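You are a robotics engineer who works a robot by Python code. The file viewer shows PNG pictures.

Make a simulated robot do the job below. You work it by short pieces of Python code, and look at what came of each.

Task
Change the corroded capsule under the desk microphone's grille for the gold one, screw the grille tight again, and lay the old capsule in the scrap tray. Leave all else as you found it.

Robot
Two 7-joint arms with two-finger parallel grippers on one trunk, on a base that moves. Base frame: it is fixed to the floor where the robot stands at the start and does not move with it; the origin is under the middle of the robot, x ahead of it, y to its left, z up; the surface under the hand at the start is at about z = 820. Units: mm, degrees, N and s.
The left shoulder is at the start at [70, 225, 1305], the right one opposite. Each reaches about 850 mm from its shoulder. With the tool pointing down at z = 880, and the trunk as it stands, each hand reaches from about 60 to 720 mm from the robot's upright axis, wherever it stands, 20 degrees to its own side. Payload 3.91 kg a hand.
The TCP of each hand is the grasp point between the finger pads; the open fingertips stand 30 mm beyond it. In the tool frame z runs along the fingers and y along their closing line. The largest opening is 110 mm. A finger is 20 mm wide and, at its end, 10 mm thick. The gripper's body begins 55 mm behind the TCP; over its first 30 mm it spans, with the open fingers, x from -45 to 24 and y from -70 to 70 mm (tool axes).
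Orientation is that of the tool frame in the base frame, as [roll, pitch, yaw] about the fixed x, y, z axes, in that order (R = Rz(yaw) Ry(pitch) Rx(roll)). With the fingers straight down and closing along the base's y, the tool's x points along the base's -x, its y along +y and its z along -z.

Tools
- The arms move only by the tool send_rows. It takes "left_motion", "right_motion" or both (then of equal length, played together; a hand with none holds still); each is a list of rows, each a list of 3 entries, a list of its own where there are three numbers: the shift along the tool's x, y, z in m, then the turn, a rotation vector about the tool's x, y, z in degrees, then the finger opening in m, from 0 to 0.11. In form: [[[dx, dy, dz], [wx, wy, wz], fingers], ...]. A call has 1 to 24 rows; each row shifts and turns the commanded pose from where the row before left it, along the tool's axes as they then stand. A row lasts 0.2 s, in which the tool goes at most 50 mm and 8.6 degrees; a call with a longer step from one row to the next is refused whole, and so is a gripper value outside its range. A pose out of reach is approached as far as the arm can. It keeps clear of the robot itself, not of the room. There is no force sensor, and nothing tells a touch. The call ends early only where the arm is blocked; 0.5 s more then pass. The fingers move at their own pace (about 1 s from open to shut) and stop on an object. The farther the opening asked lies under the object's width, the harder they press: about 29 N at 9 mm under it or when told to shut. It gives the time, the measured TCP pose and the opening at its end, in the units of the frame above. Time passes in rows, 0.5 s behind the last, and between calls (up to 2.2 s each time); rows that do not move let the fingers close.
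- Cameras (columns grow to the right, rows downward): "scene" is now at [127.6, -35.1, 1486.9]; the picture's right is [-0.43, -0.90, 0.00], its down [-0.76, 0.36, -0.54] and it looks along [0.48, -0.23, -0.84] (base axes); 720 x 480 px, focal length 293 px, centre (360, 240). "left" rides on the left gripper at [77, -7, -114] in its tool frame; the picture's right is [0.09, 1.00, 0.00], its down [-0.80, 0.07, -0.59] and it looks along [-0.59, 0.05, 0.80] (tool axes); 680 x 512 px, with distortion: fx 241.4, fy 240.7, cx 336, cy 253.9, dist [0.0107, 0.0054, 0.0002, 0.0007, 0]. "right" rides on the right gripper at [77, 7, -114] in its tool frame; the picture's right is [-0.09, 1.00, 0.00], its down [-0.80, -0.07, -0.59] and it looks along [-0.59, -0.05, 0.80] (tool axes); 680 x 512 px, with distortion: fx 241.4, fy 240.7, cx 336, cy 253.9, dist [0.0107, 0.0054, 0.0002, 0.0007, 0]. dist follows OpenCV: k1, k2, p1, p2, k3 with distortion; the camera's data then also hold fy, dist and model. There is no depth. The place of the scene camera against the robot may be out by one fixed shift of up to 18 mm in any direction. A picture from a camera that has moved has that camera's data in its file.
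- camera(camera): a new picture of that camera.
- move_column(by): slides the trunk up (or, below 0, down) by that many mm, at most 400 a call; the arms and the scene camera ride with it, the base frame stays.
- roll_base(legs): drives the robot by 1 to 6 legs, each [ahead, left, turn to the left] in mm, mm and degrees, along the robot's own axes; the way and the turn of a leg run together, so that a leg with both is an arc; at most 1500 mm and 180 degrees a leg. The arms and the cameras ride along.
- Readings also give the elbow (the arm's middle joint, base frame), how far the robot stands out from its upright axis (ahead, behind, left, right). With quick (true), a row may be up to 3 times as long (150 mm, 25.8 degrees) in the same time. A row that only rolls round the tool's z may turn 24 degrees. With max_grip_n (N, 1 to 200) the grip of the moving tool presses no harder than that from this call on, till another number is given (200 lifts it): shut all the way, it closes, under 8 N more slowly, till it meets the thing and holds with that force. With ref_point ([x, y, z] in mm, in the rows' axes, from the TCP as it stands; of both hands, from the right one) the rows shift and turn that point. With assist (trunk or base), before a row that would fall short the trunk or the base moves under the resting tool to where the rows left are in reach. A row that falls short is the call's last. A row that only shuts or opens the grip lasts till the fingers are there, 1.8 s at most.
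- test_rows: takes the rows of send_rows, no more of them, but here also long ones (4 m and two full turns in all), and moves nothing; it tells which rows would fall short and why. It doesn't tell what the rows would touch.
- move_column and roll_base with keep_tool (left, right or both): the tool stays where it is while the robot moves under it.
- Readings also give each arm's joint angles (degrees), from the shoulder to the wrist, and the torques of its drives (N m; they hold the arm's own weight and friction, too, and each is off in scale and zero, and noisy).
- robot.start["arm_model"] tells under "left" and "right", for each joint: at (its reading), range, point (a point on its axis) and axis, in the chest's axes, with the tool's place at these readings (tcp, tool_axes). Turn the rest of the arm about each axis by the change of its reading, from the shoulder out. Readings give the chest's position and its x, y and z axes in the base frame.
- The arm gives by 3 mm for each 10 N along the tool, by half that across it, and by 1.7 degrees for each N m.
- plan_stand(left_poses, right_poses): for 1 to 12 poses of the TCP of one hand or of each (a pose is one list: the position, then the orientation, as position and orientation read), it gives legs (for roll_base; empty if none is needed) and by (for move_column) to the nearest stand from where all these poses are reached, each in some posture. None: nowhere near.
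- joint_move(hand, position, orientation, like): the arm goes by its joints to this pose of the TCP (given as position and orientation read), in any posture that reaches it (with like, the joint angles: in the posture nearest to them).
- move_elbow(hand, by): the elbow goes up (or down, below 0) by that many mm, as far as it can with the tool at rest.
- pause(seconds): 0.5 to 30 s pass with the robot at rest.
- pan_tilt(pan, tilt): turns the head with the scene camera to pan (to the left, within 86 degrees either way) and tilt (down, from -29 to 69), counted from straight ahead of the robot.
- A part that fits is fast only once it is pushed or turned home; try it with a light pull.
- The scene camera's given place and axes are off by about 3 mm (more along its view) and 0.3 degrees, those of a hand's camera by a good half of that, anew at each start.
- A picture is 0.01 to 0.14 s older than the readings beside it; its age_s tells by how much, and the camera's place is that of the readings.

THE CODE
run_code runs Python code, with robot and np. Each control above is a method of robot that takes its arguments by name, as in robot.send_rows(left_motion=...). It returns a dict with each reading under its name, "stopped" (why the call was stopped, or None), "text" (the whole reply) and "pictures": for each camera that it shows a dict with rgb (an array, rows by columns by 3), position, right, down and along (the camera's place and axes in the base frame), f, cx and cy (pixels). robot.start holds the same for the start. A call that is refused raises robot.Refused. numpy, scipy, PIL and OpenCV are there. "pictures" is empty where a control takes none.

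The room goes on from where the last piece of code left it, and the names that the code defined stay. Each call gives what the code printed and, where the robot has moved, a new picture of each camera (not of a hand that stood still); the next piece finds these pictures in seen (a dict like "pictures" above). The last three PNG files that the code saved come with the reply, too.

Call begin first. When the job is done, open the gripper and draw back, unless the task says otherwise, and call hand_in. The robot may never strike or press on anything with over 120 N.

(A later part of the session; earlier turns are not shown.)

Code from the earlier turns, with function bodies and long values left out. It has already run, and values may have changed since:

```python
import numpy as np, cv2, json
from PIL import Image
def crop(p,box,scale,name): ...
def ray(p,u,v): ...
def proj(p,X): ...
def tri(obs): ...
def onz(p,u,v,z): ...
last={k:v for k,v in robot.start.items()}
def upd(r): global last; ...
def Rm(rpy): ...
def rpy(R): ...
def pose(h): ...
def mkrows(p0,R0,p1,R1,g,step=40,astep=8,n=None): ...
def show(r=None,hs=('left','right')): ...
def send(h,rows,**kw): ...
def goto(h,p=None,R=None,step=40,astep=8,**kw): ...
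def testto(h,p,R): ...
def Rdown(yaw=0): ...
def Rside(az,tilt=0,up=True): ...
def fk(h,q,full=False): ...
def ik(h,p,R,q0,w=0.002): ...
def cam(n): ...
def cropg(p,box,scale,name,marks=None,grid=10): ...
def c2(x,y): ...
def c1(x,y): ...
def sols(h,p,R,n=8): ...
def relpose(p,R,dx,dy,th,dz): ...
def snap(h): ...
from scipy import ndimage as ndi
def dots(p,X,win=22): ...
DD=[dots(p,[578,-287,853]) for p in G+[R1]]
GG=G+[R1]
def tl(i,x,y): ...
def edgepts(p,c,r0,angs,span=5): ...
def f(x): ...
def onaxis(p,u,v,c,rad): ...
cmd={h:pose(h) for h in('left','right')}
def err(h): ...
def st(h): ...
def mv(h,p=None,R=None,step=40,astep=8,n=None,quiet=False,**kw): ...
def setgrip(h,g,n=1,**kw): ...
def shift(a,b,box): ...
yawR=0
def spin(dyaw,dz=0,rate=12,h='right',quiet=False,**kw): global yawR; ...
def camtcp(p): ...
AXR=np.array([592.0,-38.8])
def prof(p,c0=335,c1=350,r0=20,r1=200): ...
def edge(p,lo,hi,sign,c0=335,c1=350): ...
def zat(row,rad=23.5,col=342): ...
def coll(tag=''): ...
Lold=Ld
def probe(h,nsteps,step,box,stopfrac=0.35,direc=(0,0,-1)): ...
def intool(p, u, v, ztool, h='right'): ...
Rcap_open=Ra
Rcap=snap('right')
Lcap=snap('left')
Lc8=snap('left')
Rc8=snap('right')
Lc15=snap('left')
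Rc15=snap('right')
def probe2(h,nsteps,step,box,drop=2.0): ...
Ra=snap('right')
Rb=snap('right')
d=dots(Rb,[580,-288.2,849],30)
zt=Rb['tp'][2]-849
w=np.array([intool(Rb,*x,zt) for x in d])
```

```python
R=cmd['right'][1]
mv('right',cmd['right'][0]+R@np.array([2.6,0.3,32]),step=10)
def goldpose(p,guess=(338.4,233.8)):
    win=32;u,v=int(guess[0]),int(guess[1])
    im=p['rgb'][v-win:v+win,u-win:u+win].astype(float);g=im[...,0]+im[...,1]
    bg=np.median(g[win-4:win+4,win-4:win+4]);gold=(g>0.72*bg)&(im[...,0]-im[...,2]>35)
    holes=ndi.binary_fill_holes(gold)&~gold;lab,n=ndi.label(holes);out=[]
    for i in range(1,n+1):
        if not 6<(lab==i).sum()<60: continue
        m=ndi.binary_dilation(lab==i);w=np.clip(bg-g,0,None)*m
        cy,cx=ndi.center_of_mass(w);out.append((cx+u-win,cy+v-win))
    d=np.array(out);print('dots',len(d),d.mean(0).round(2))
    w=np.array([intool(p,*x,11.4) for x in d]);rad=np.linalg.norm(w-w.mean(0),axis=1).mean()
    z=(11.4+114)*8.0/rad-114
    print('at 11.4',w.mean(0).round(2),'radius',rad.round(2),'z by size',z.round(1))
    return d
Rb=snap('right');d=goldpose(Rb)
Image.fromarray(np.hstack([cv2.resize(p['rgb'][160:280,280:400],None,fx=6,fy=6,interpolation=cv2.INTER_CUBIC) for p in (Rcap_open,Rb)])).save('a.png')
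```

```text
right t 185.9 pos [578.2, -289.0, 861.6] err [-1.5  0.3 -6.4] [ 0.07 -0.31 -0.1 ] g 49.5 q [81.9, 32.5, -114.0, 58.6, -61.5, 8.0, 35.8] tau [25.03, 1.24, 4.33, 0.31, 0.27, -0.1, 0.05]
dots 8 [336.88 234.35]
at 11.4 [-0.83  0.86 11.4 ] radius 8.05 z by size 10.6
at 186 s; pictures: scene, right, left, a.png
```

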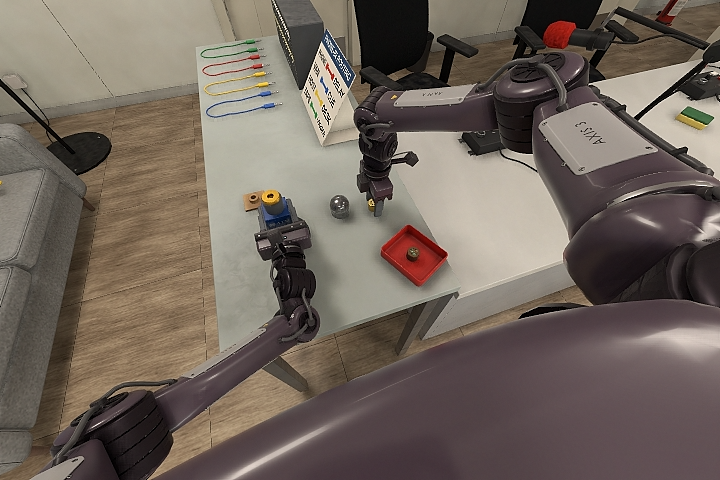

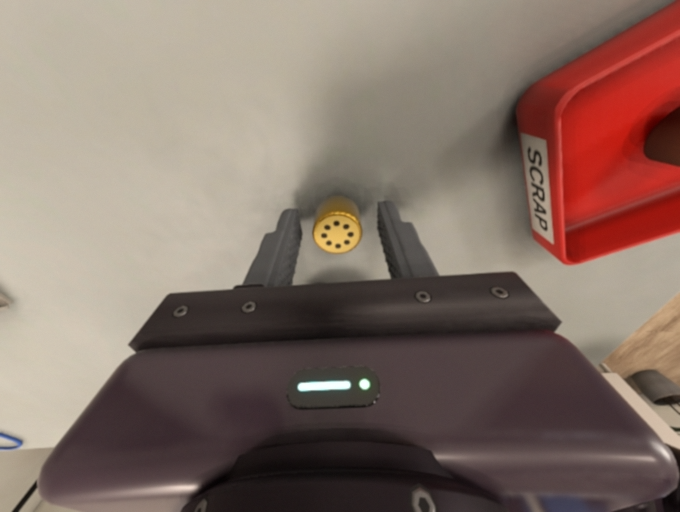

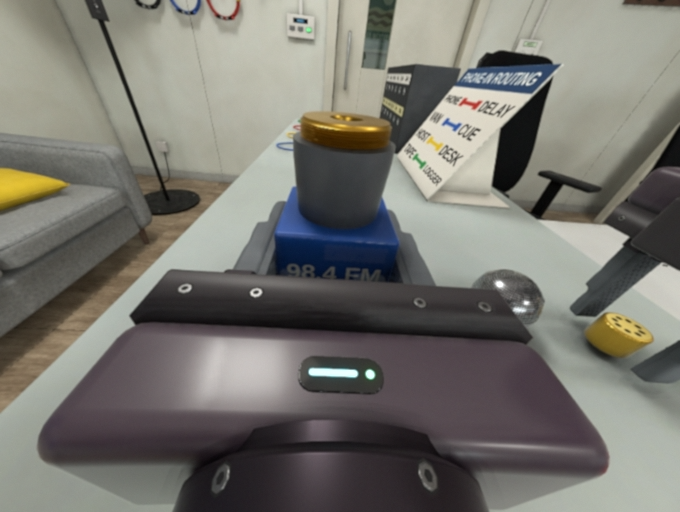

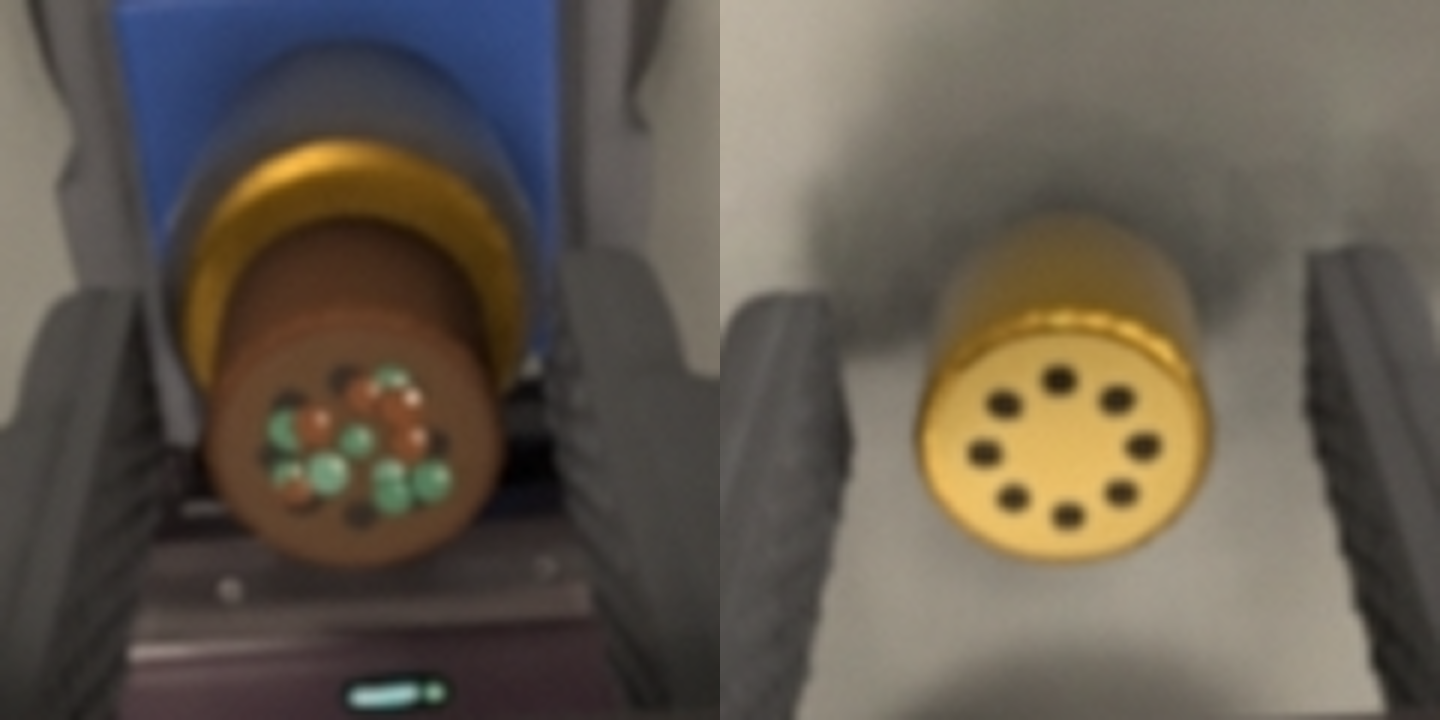

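```python
mv('right',cmd['right'][0]+R@np.array([0,-1.0,0]),n=1)
setgrip('right',0.036)
d=goldpose(snap('right'))
setgrip('right',0.0)
Ra=snap('right');d=goldpose(Ra)
mv('right',cmd['right'][0]+[0,0,40],step=10)
Rb=snap('right');d=goldpose(Rb);La=snap('left')
Image.fromarray(np.hstack([cv2.resize(p['rgb'][160:280,280:400],None,fx=5,fy=5,interpolation=cv2.INTER_CUBIC) for p in (Rcap,Ra,Rb)])).save('a.png')
```

```text
right t 186.2 pos [580.6, -291.9, 861.0] err [-0.1 -2.5 -7. ] [ 0.07 -0.31 -0.1 ] g 49.5 q [81.8, 32.3, -114.0, 58.0, -61.5, 8.2, 35.6] tau [24.78, 0.75, 3.98, -0.09, 0.19, 0.02, 0.0]
right t 187.0 pos [580.7, -291.5, 861.2] err [-0.  -2.1 -6.8] [ 0.07 -0.31 -0.1 ] g 35.3 q [81.8, 32.2, -114.0, 57.9, -61.6, 8.3, 35.5] tau [25.22, 1.31, 4.2, 0.14, 0.17, -0.05, 0.06]
dots 8 [339.66 234.45]
at 11.4 [-1.05  2.54 11.4 ] radius 8.08 z by size 10.1
right t 187.8 pos [579.5, -290.2, 861.6] err [-1.2 -0.8 -6.4] [ 0.08 -0.21 -0.1 ] g 28.4 q [81.8, 32.2, -114.0, 57.9, -61.6, 8.4, 35.6] tau [25.33, 1.42, 4.21, 0.12, 0.26, -0.05, 0.05]
dots 6 [342.12 235.28]
at 11.4 [-1.79  3.97 11.4 ] radius 7.53 z by size 19.2
right t 189.0 pos [579.8, -289.1, 901.1] err [-0.9  0.3 -6.9] [ 0.08 -0.21 -0.1 ] g 28.4 q [86.2, 35.1, -112.3, 63.2, -66.1, 7.7, 36.5] tau [24.93, 0.2, 4.83, -0.24, 0.1, 0.07, 0.04]
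dots 7 [342.59 232.43]
at 11.4 [ 0.14  4.38 11.4 ] radius 8.29 z by size 7.0
at 189 s; pictures: scene, right, a.png
```

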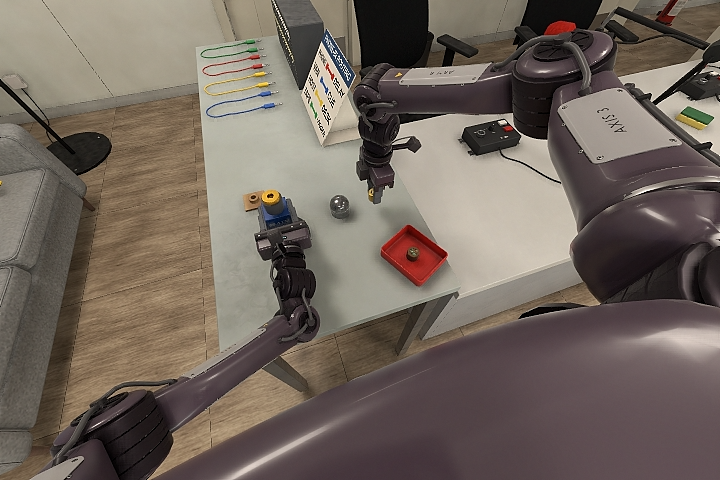

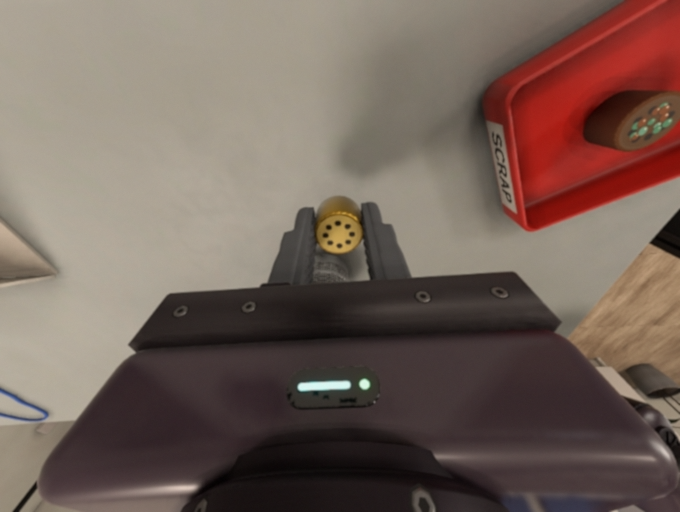

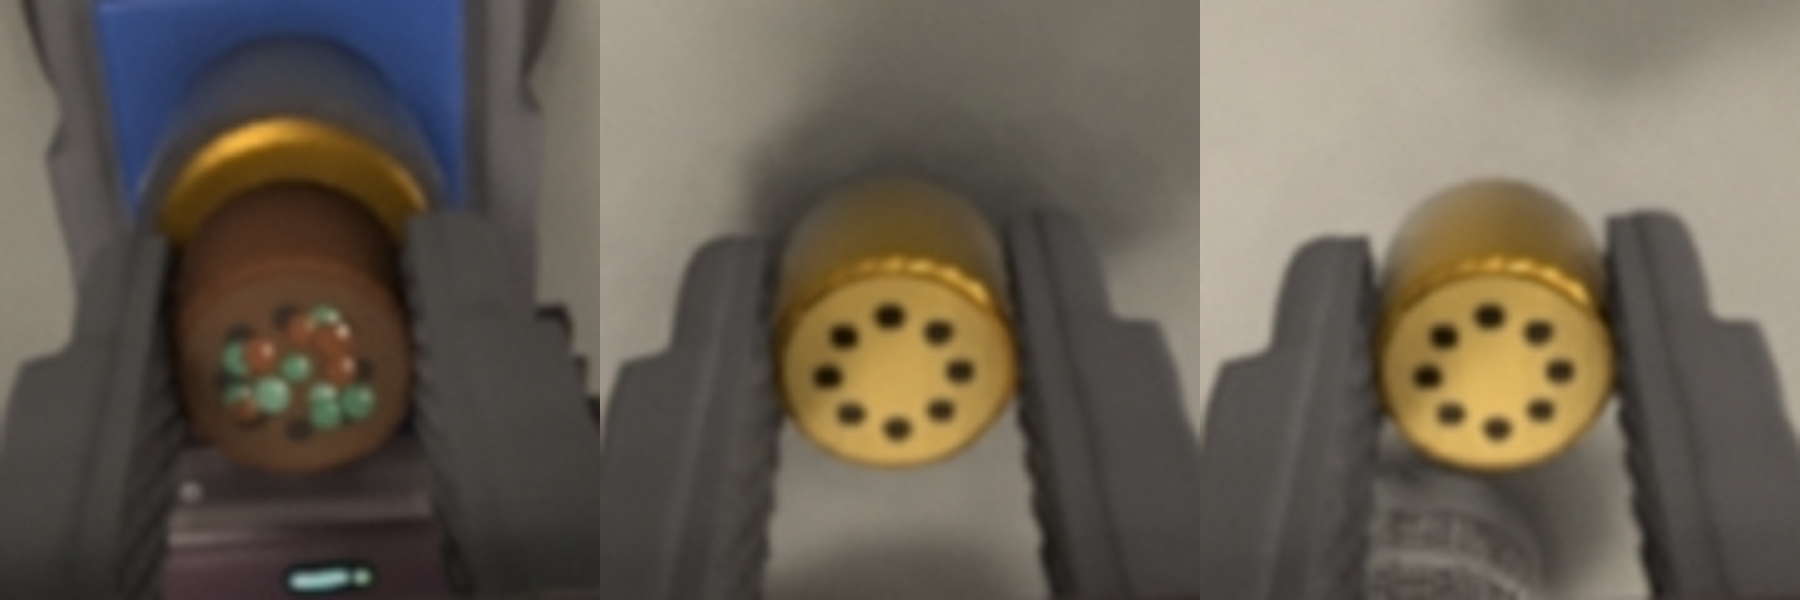

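```python
mv('right',[580,-270,1075],step=40)
spin(174-yawR,rate=15)
mv('right',[*AXR,1075],step=40)
mv('right',[*AXR,1040],step=12)
Ra=snap('right');La=snap('left')
def pair(ps,box,sc,name):
    x0,y0,x1,y1=box
    Image.fromarray(np.hstack([cv2.resize(p['rgb'][y0:y1,x0:x1],None,fx=sc,fy=sc,interpolation=cv2.INTER_CUBIC) for p in ps])).save(name)
pair((Lc15,La),(280,20,420,160),6,'a.png')
pair((Rc15,Ra),(280,130,400,260),6,'b.png')
print('flag shift in right cam',shift(Rc15,Ra,(298,135,378,172)))
print('mic shift in left cam',shift(Lc15,La,(280,135,410,260)))
```

```text
right t 190.3 pos [578.2, -271.9, 1069.7] err [-1.8 -1.9 -5.3] [ 0.08 -0.21 -0.2 ] g 28.4 q [110.4, 36.1, -119.4, 75.1, -77.3, 19.9, 43.3] tau [25.44, -0.91, 5.57, -0.98, 0.09, 0.06, 0.02]
right t 192.1 pos [579.7, -271.9, 1069.2] err [-0.3 -1.9 -5.8] [ 0.38 -0.24 -0.2 ] g 28.4 q [117.2, 32.6, -132.4, 77.9, -67.8, 27.5, -41.5] tau [25.3, -1.33, 4.85, -1.85, 0.27, -0.06, 0.01]
right t 194.3 pos [589.8, -40.4, 1069.3] err [-2.2 -1.6 -5.7] [ 0.09 -0.11 -0.3 ] g 28.4 q [110.0, 2.3, -122.8, 62.4, -69.9, 32.0, -23.5] tau [27.14, 2.56, 4.08, -2.25, 0.14, -0.04, 0.01]
right t 195.4 pos [593.2, -40.1, 1035.7] err [ 1.2 -1.3 -4.3] [ 0.09 -0.11 -0.3 ] g 28.4 q [106.1, 1.9, -123.7, 61.3, -67.4, 29.4, -23.1] tau [27.27, 2.09, 4.18, -2.0, 0.19, -0.08, 0.1]
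flag shift in right cam (array([-0.29, -0.02], dtype=float32), 0.964)
mic shift in left cam (array([-0.11, -0.2 ], dtype=float32), 0.997)
at 195 s; pictures: scene, right, left, a.png, b.png
```

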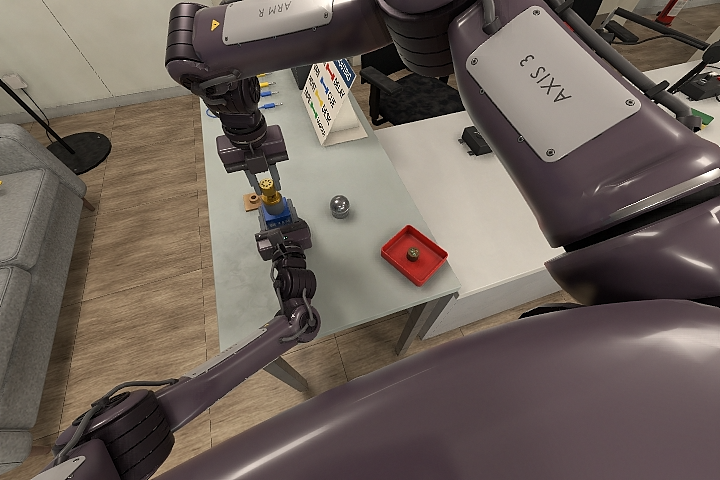

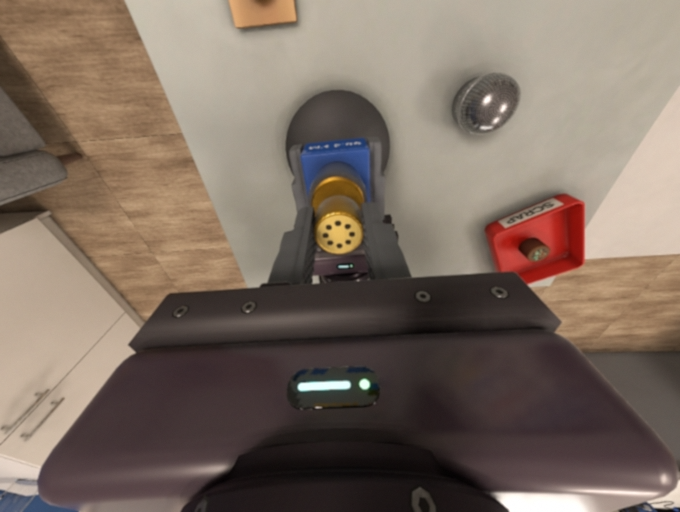

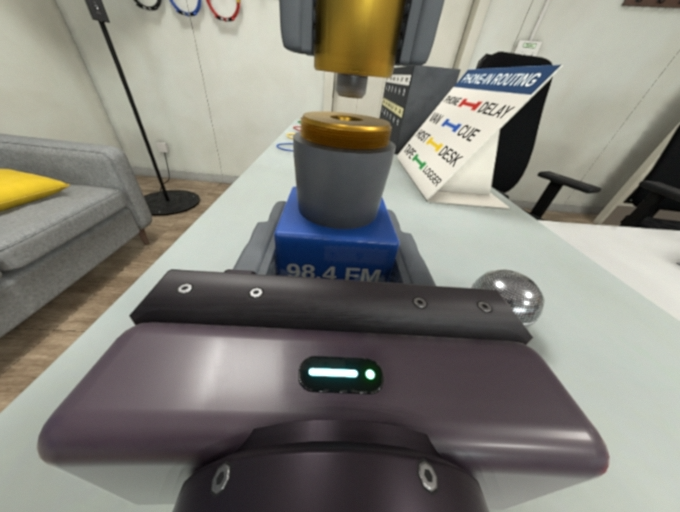

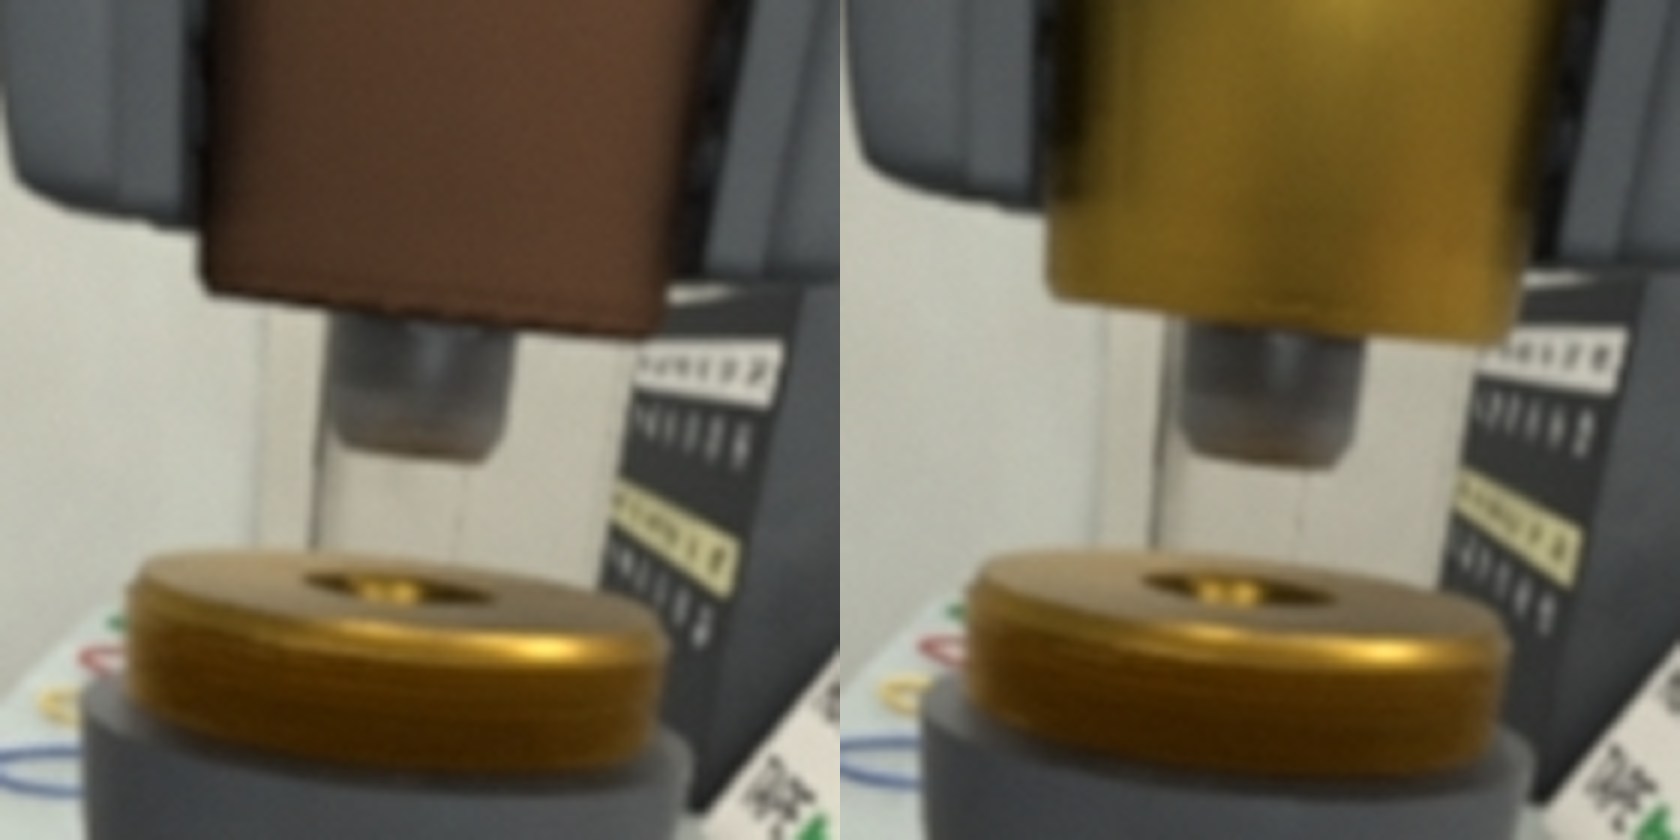

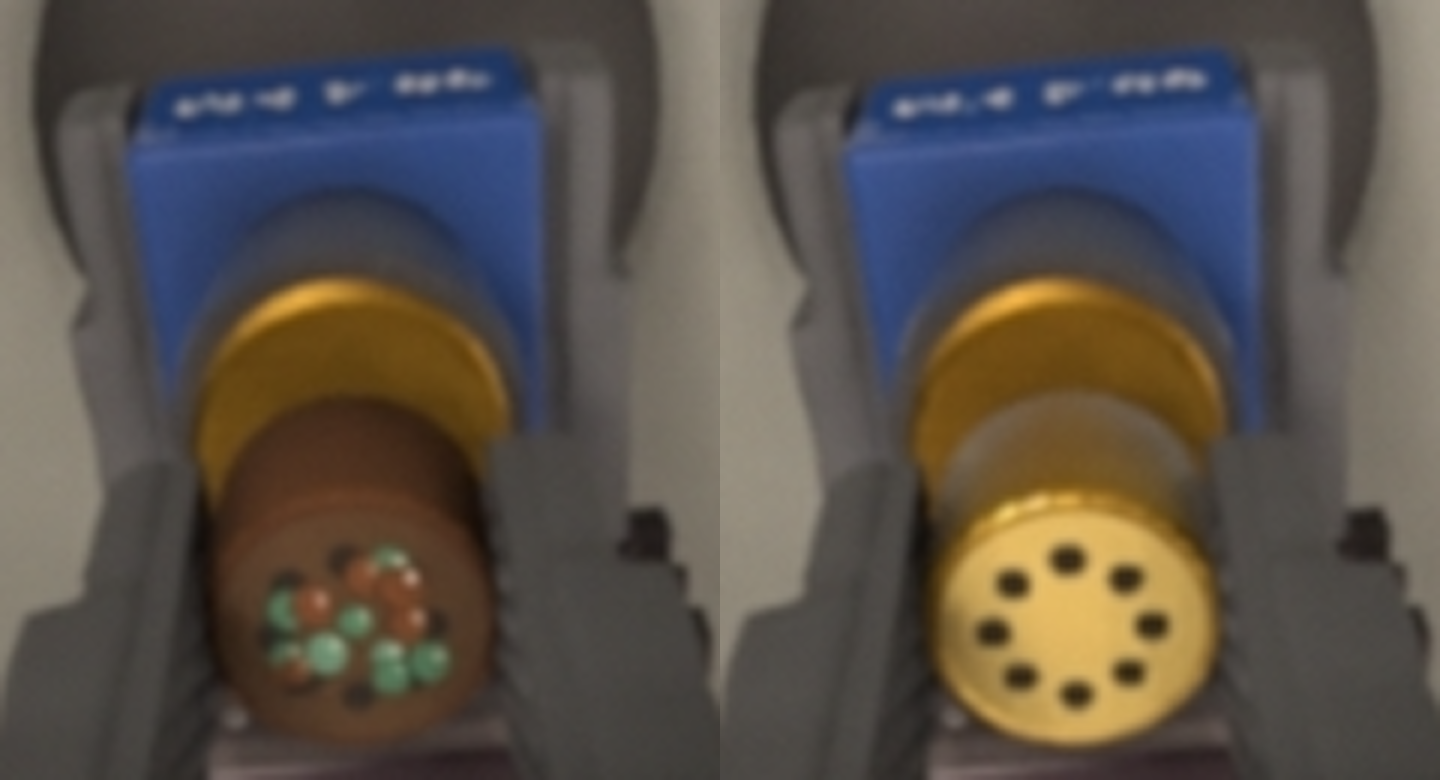

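```python
mv('right',cmd['right'][0]+[0,0.8,-6],n=3)
Ra=snap('right');La=snap('left')
pair((Lc8,La),(280,20,420,160),6,'a.png')
```

```text
right t 196.2 pos [593.7, -40.4, 1028.5] err [ 1.7 -2.4 -5.5] [ 0.09 -0.11 -0.3 ] g 28.4 q [105.4, 1.8, -123.9, 61.0, -67.0, 29.0, -23.0] tau [27.04, 1.59, 3.98, -1.87, 0.29, -0.09, 0.11]
at 196 s; pictures: scene, right, left, a.png
```

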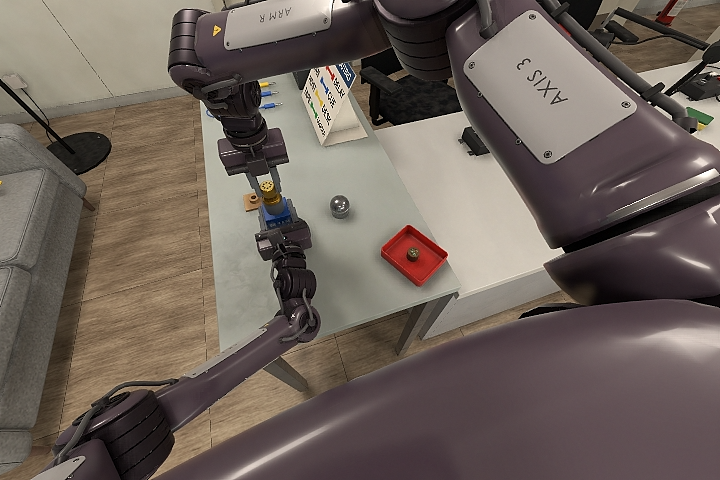

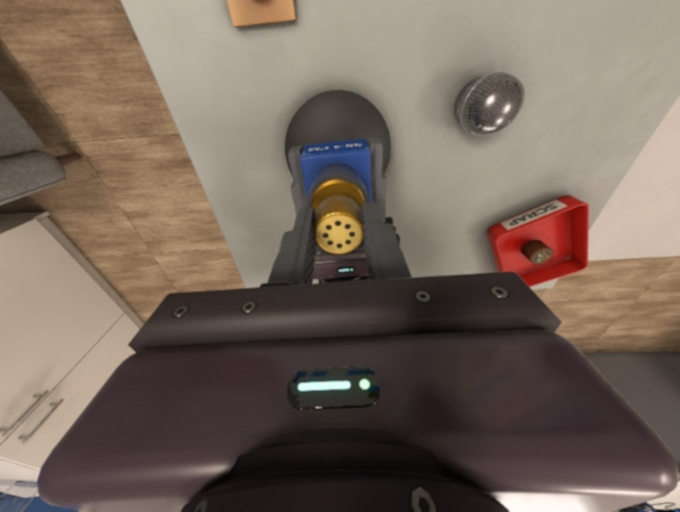

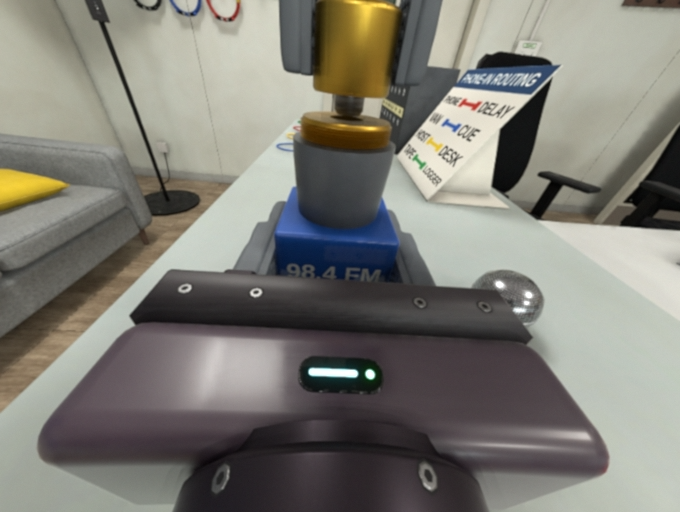

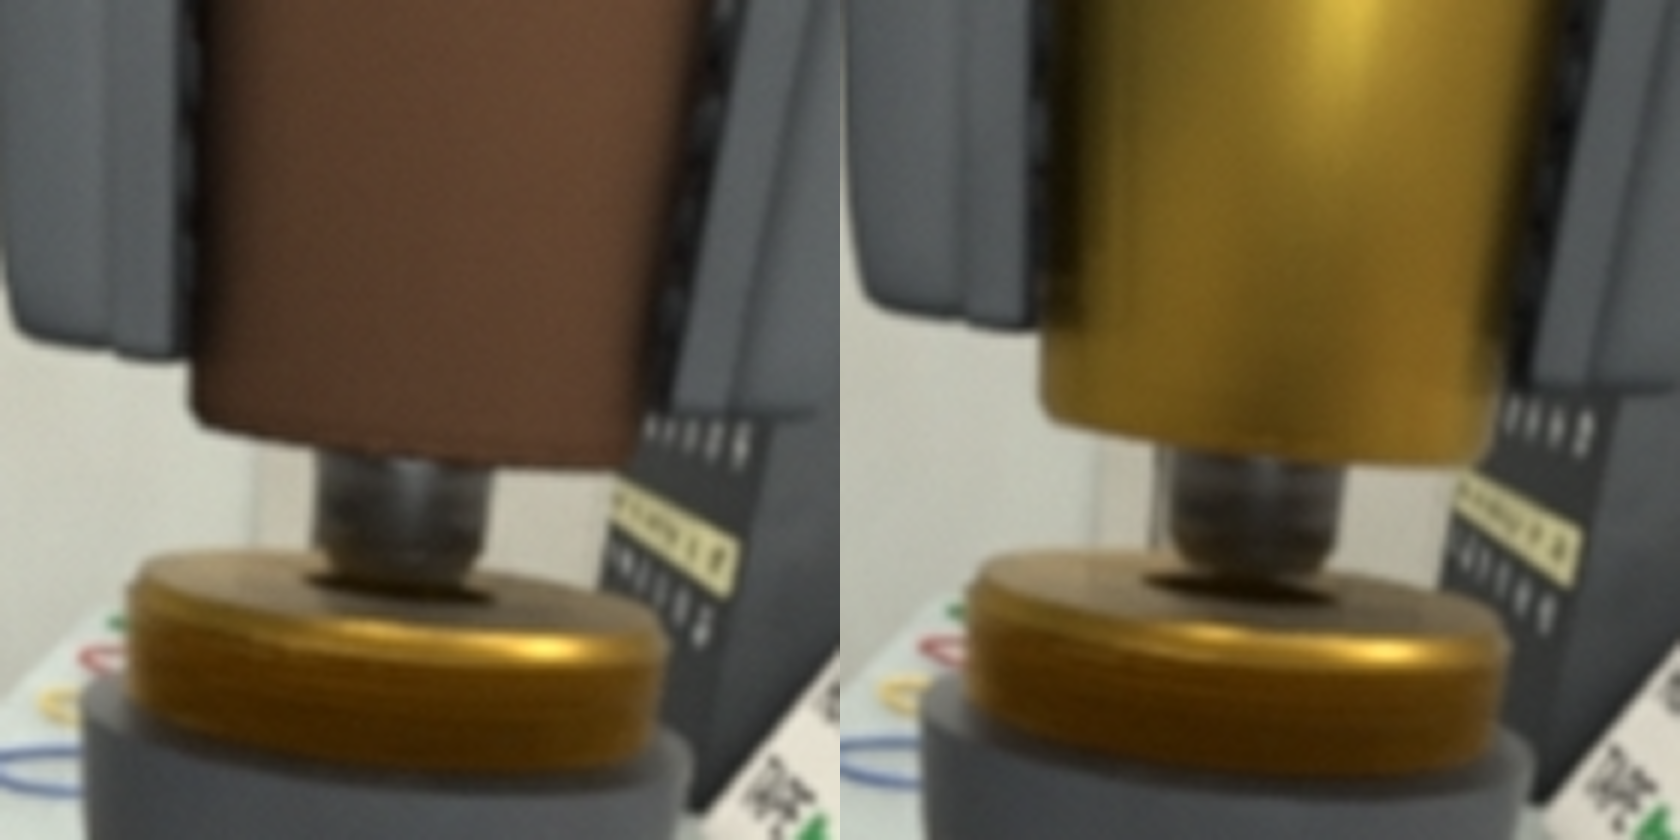

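```python
mv('right',cmd['right'][0]+[0,0.9,0],n=1)
upd(robot.pause(seconds=0.5))
Ra=snap('right');La=snap('left')
pair((Lc8,La),(280,20,420,160),6,'a.png')
print('flag shift in right cam',shift(Rc8,Ra,(298,135,378,172)))
```

```text
right t 196.6 pos [592.1, -38.5, 1029.5] err [ 0.1 -1.4 -4.5] [ 0.09 -0.11 -0.3 ] g 28.4 q [105.4, 1.6, -123.8, 60.9, -67.0, 29.0, -22.9] tau [26.3, 1.26, 3.83, -2.32, 0.09, -0.04, 0.06]
flag shift in right cam (array([ 1.21, -0.82], dtype=float32), 0.973)
at 197 s; pictures: scene, left, a.png
```

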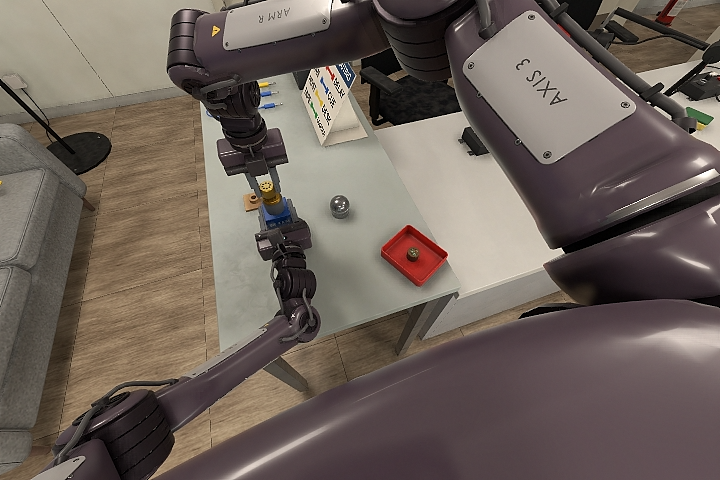

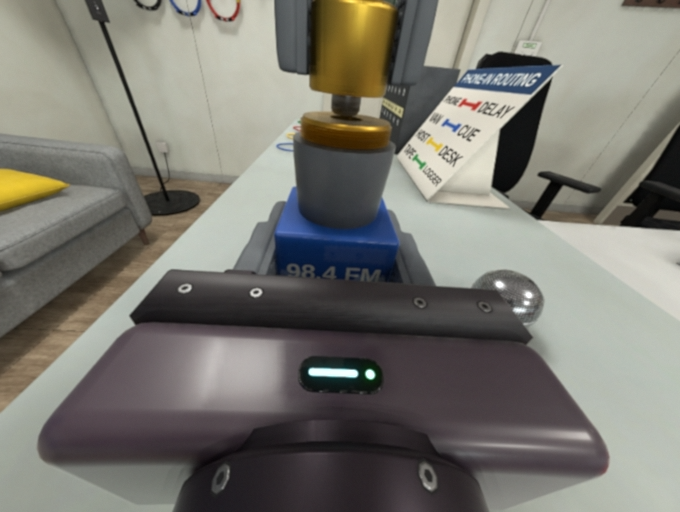

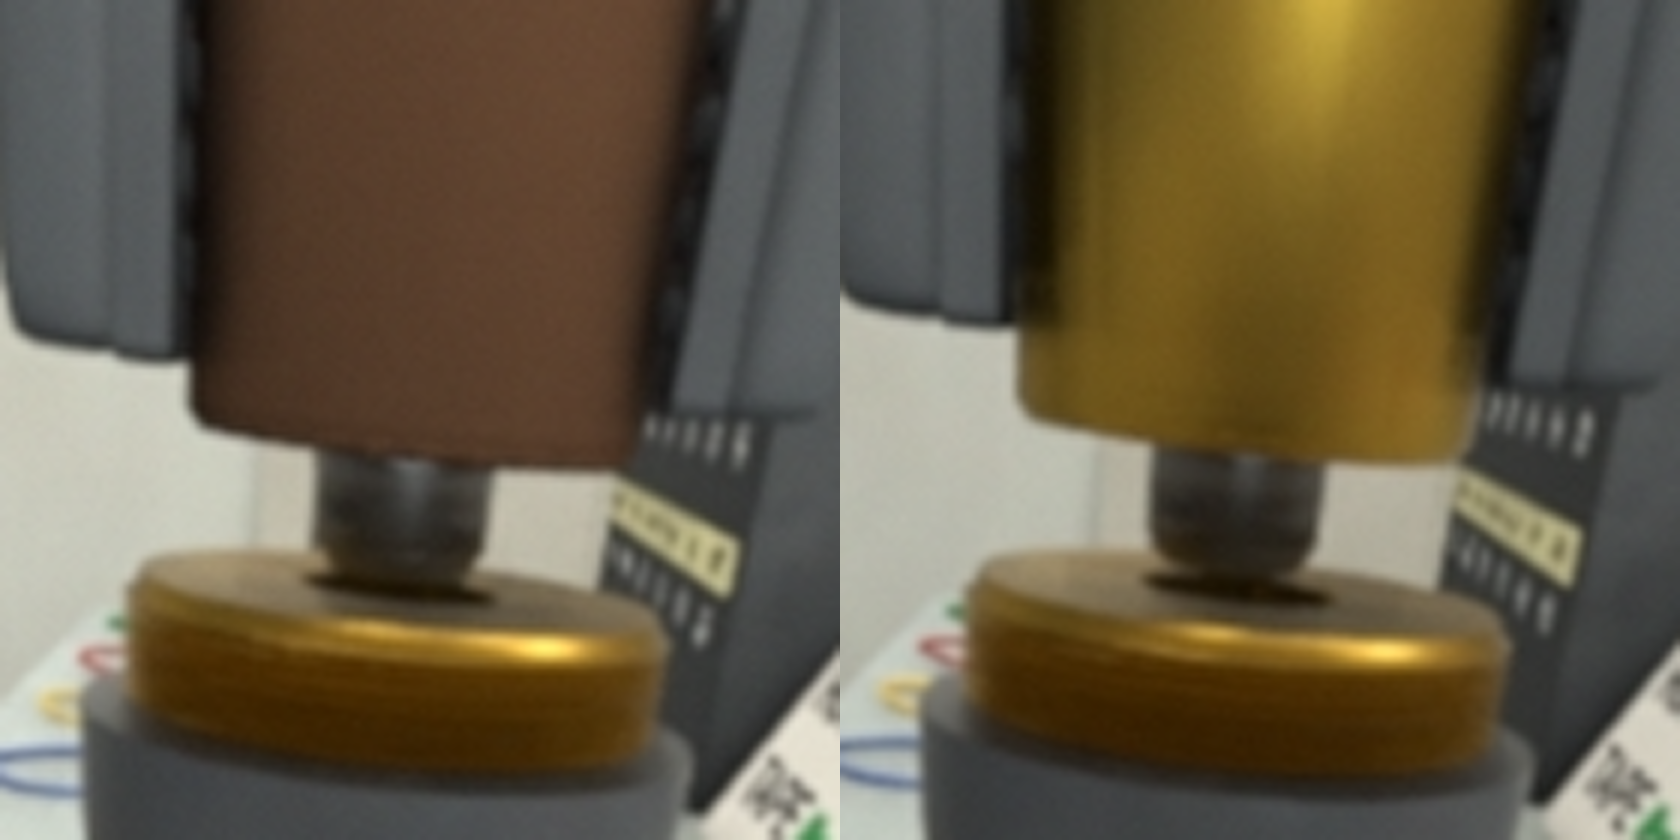

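```python
mv('right',cmd['right'][0]+[0,-0.2,-4.5],n=4)
La=snap('left')
mv('right',cmd['right'][0]+[0,0,-4],n=4)
Lb=snap('left');st('left')
pair((La,Lb,Lcap),(280,10,420,160),4,'a.png')
```

```text
right t 198.1 pos [592.9, -40.1, 1024.7] err [ 0.9 -2.8 -4.8] [ 0.09 -0.11 -0.4 ] g 28.4 q [104.9, 1.5, -124.0, 60.6, -66.7, 28.8, -22.9] tau [25.84, 0.91, 3.76, -2.14, 0.43, -0.04, 0.0]
right t 199.2 pos [592.1, -39.6, 1020.8] err [ 0.1 -2.3 -4.7] [-0.02 -0.2  -0.4 ] g 28.4 q [104.4, 1.3, -124.1, 60.4, -66.5, 28.4, -22.8] tau [25.54, -0.14, 4.61, -1.82, 0.96, 0.25, 0.05]
left t 199.2 pos [591.9, -39.1, 923.2] err [-0.4  1.3  0.2] [-0.   0.   0.1] g 55.8 q [32.6, 4.4, -89.1, 59.8, 64.6, -21.9, -139.0] tau [13.75, -8.09, 4.86, 8.93, 0.57, 1.37, -0.18]
at 199 s; pictures: scene, right, left, a.png
```

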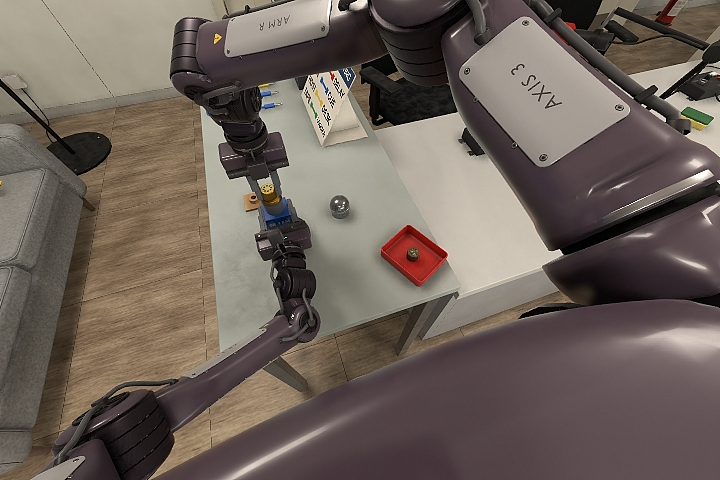

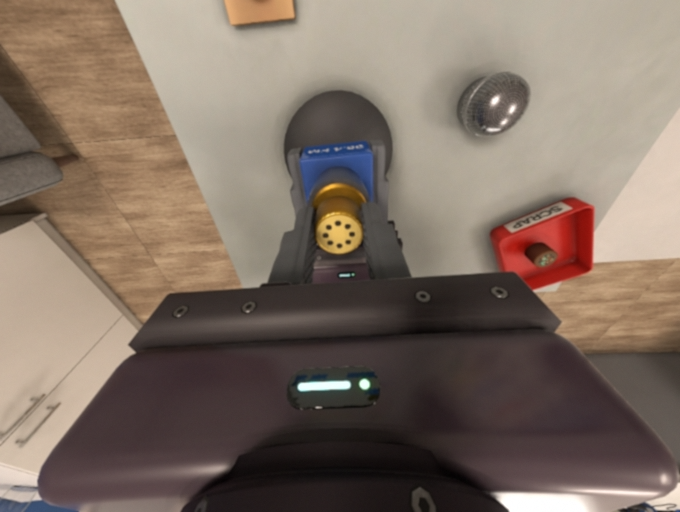

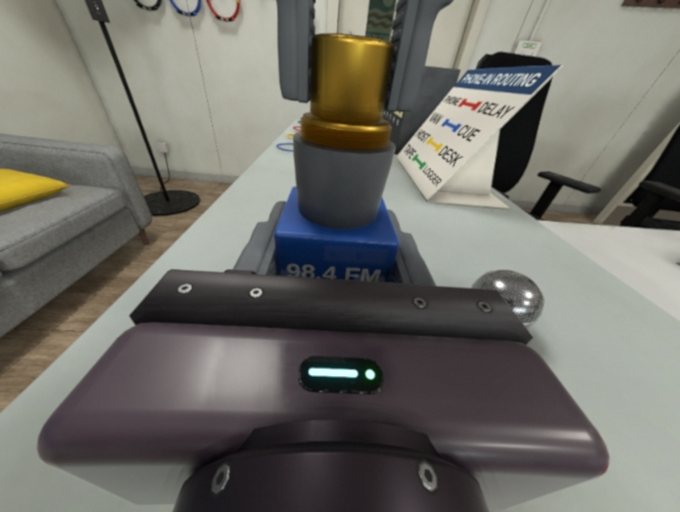

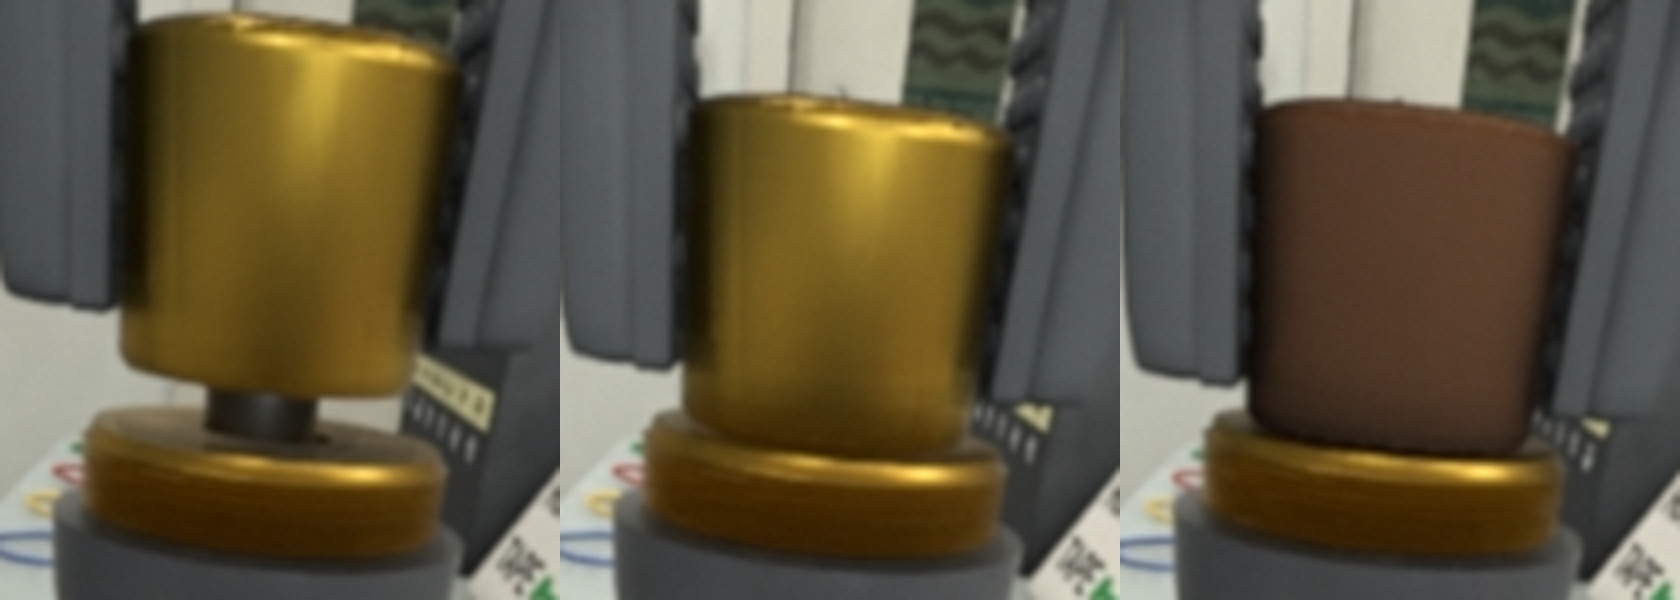

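```python
mv('right',cmd['right'][0]+[0,-0.3,-4],n=4);upd(robot.pause(seconds=0.5));st('right');st('left')
La=snap('left')
def captop(p,c0=368,c1=384):
    v=p['rgb'][:80,c0:c1].astype(float);s=(v[...,0]-v[...,2]).mean(1)
    g=np.gradient(ndi.gaussian_filter1d(s,.7));k=20+np.argmax(g[20:50]);a,b,c=g[k-1:k+2];return round(float(k+0.5*(a-c)/(a-2*b+c)),2)
def captop2(p,c0=342,c1=358):
    v=p['rgb'][:80,c0:c1,2].astype(float).mean(1)
    g=-np.gradient(ndi.gaussian_filter1d(v,.7));k=15+np.argmax(g[15:50]);a,b,c=g[k-1:k+2];return round(float(k+0.5*(a-c)/(a-2*b+c)),2)
for n,p in (('old',Lold),('old held',Lcap),('before',Lb),('pushed',La)): print(n,captop(p),captop2(p))
pair((Lb,La,Lcap),(280,10,420,160),4,'a.png')
```

```text
right t 200.0 pos [592.2, -40.1, 1020.7] err [ 0.2 -2.5 -0.8] [ 0.09 -0.11 -0.4 ] g 28.4 q [104.3, 1.2, -124.2, 60.0, -66.5, 28.6, -23.1] tau [20.16, -0.37, 3.27, -0.92, 1.18, 0.25, 0.03]
right t 200.5 pos [592.2, -40.1, 1020.7] err [ 0.2 -2.5 -0.8] [ 0.09 -0.11 -0.4 ] g 28.4 q [104.2, 1.2, -124.2, 59.9, -66.5, 28.7, -23.1] tau [20.92, -0.59, 3.4, -1.06, 1.13, 0.2, 0.05]
left t 200.5 pos [591.9, -39.1, 923.2] err [-0.4  1.3  0.2] [ 0.  -0.   0.3] g 55.8 q [32.7, 4.3, -89.0, 59.6, 64.4, -21.9, -138.8] tau [14.26, -7.95, 4.29, 8.3, 0.75, 1.47, -0.19]
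old 37.83 34.19
old held 38.61 35.05
before 39.39 34.07
pushed 39.85 34.73
at 201 s; pictures: scene, left, a.png
```

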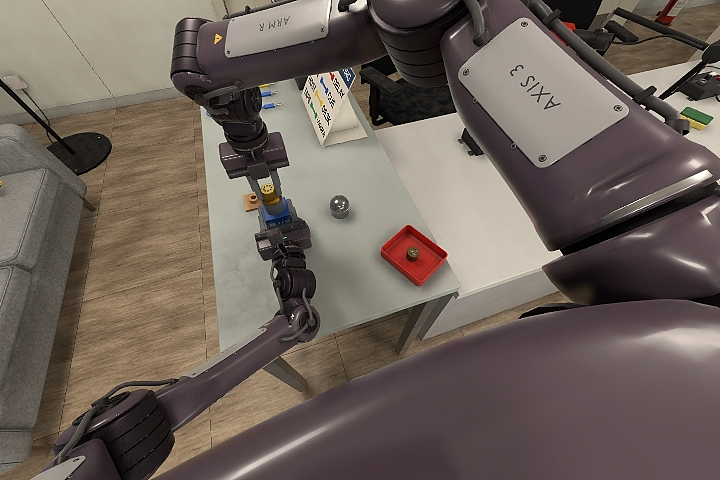

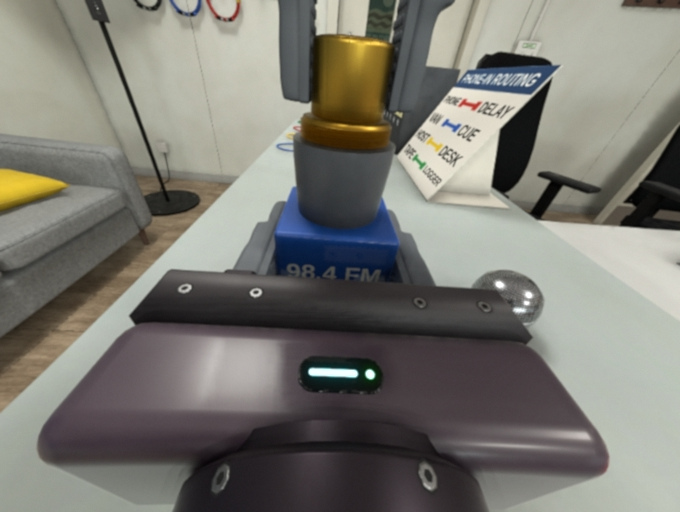

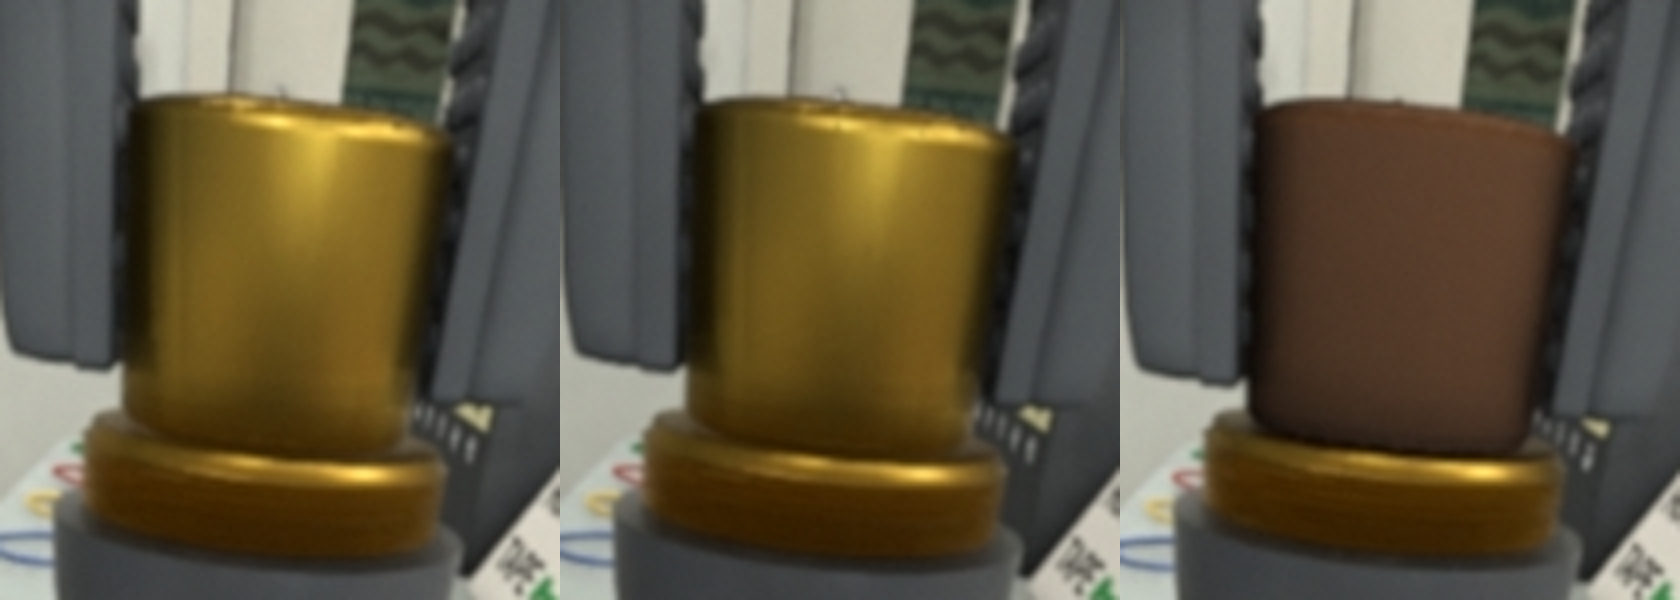

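```python
for z in (1025.5,1026.3,1027.1):
    mv('right',[*cmd['right'][0][:2],z],n=1);upd(robot.pause(seconds=0.5))
    p=snap('left');print(z,captop(p),captop2(p),last['right_joint torques'])
mv('right',[*cmd['right'][0][:2],1020.5],n=5);upd(robot.pause(seconds=0.5))
p=snap('left');print('pushed',captop(p),captop2(p),last['right_joint torques'])
```

```text
right t 200.9 pos [592.3, -40.1, 1020.7] err [ 0.3 -2.5 -4.8] [ 0.09 -0.11 -0.4 ] g 28.4 q [104.3, 1.3, -124.2, 60.1, -66.5, 28.7, -23.1] tau [25.67, 0.51, 4.74, -1.21, 0.92, 0.22, 0.07]
1025.5 39.75 34.55 [26.39, 0.46, 4.94, -1.48, 0.94, 0.24, 0.08]
right t 201.7 pos [592.3, -40.1, 1020.7] err [ 0.3 -2.5 -5.6] [ 0.09 -0.11 -0.4 ] g 28.4 q [104.4, 1.4, -124.1, 60.3, -66.5, 28.5, -23.0] tau [26.4, 0.56, 4.85, -1.56, 0.93, 0.28, 0.04]
1026.3 39.81 34.53 [26.14, 0.46, 4.93, -1.52, 0.89, 0.33, 0.03]
right t 202.5 pos [592.3, -40.1, 1020.7] err [ 0.3 -2.5 -6.4] [ 0.09 -0.11 -0.4 ] g 28.4 q [104.4, 1.4, -124.1, 60.4, -66.5, 28.5, -22.9] tau [28.17, 0.74, 5.31, -1.55, 0.66, 0.34, 0.09]
1027.1 39.78 34.55 [27.64, 0.47, 5.12, -1.57, 0.77, 0.34, 0.03]
right t 204.2 pos [592.2, -40.1, 1020.7] err [ 0.2 -2.5  0.2] [ 0.09 -0.11 -0.4 ] g 28.4 q [104.2, 1.2, -124.2, 59.9, -66.5, 28.6, -23.1] tau [18.81, -0.79, 3.0, -0.72, 1.35, 0.15, 0.0]
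pushed 39.36 34.63 [19.52, -0.6, 3.19, -0.63, 1.31, 0.11, 0.05]
at 205 s; pictures: scene, left
```

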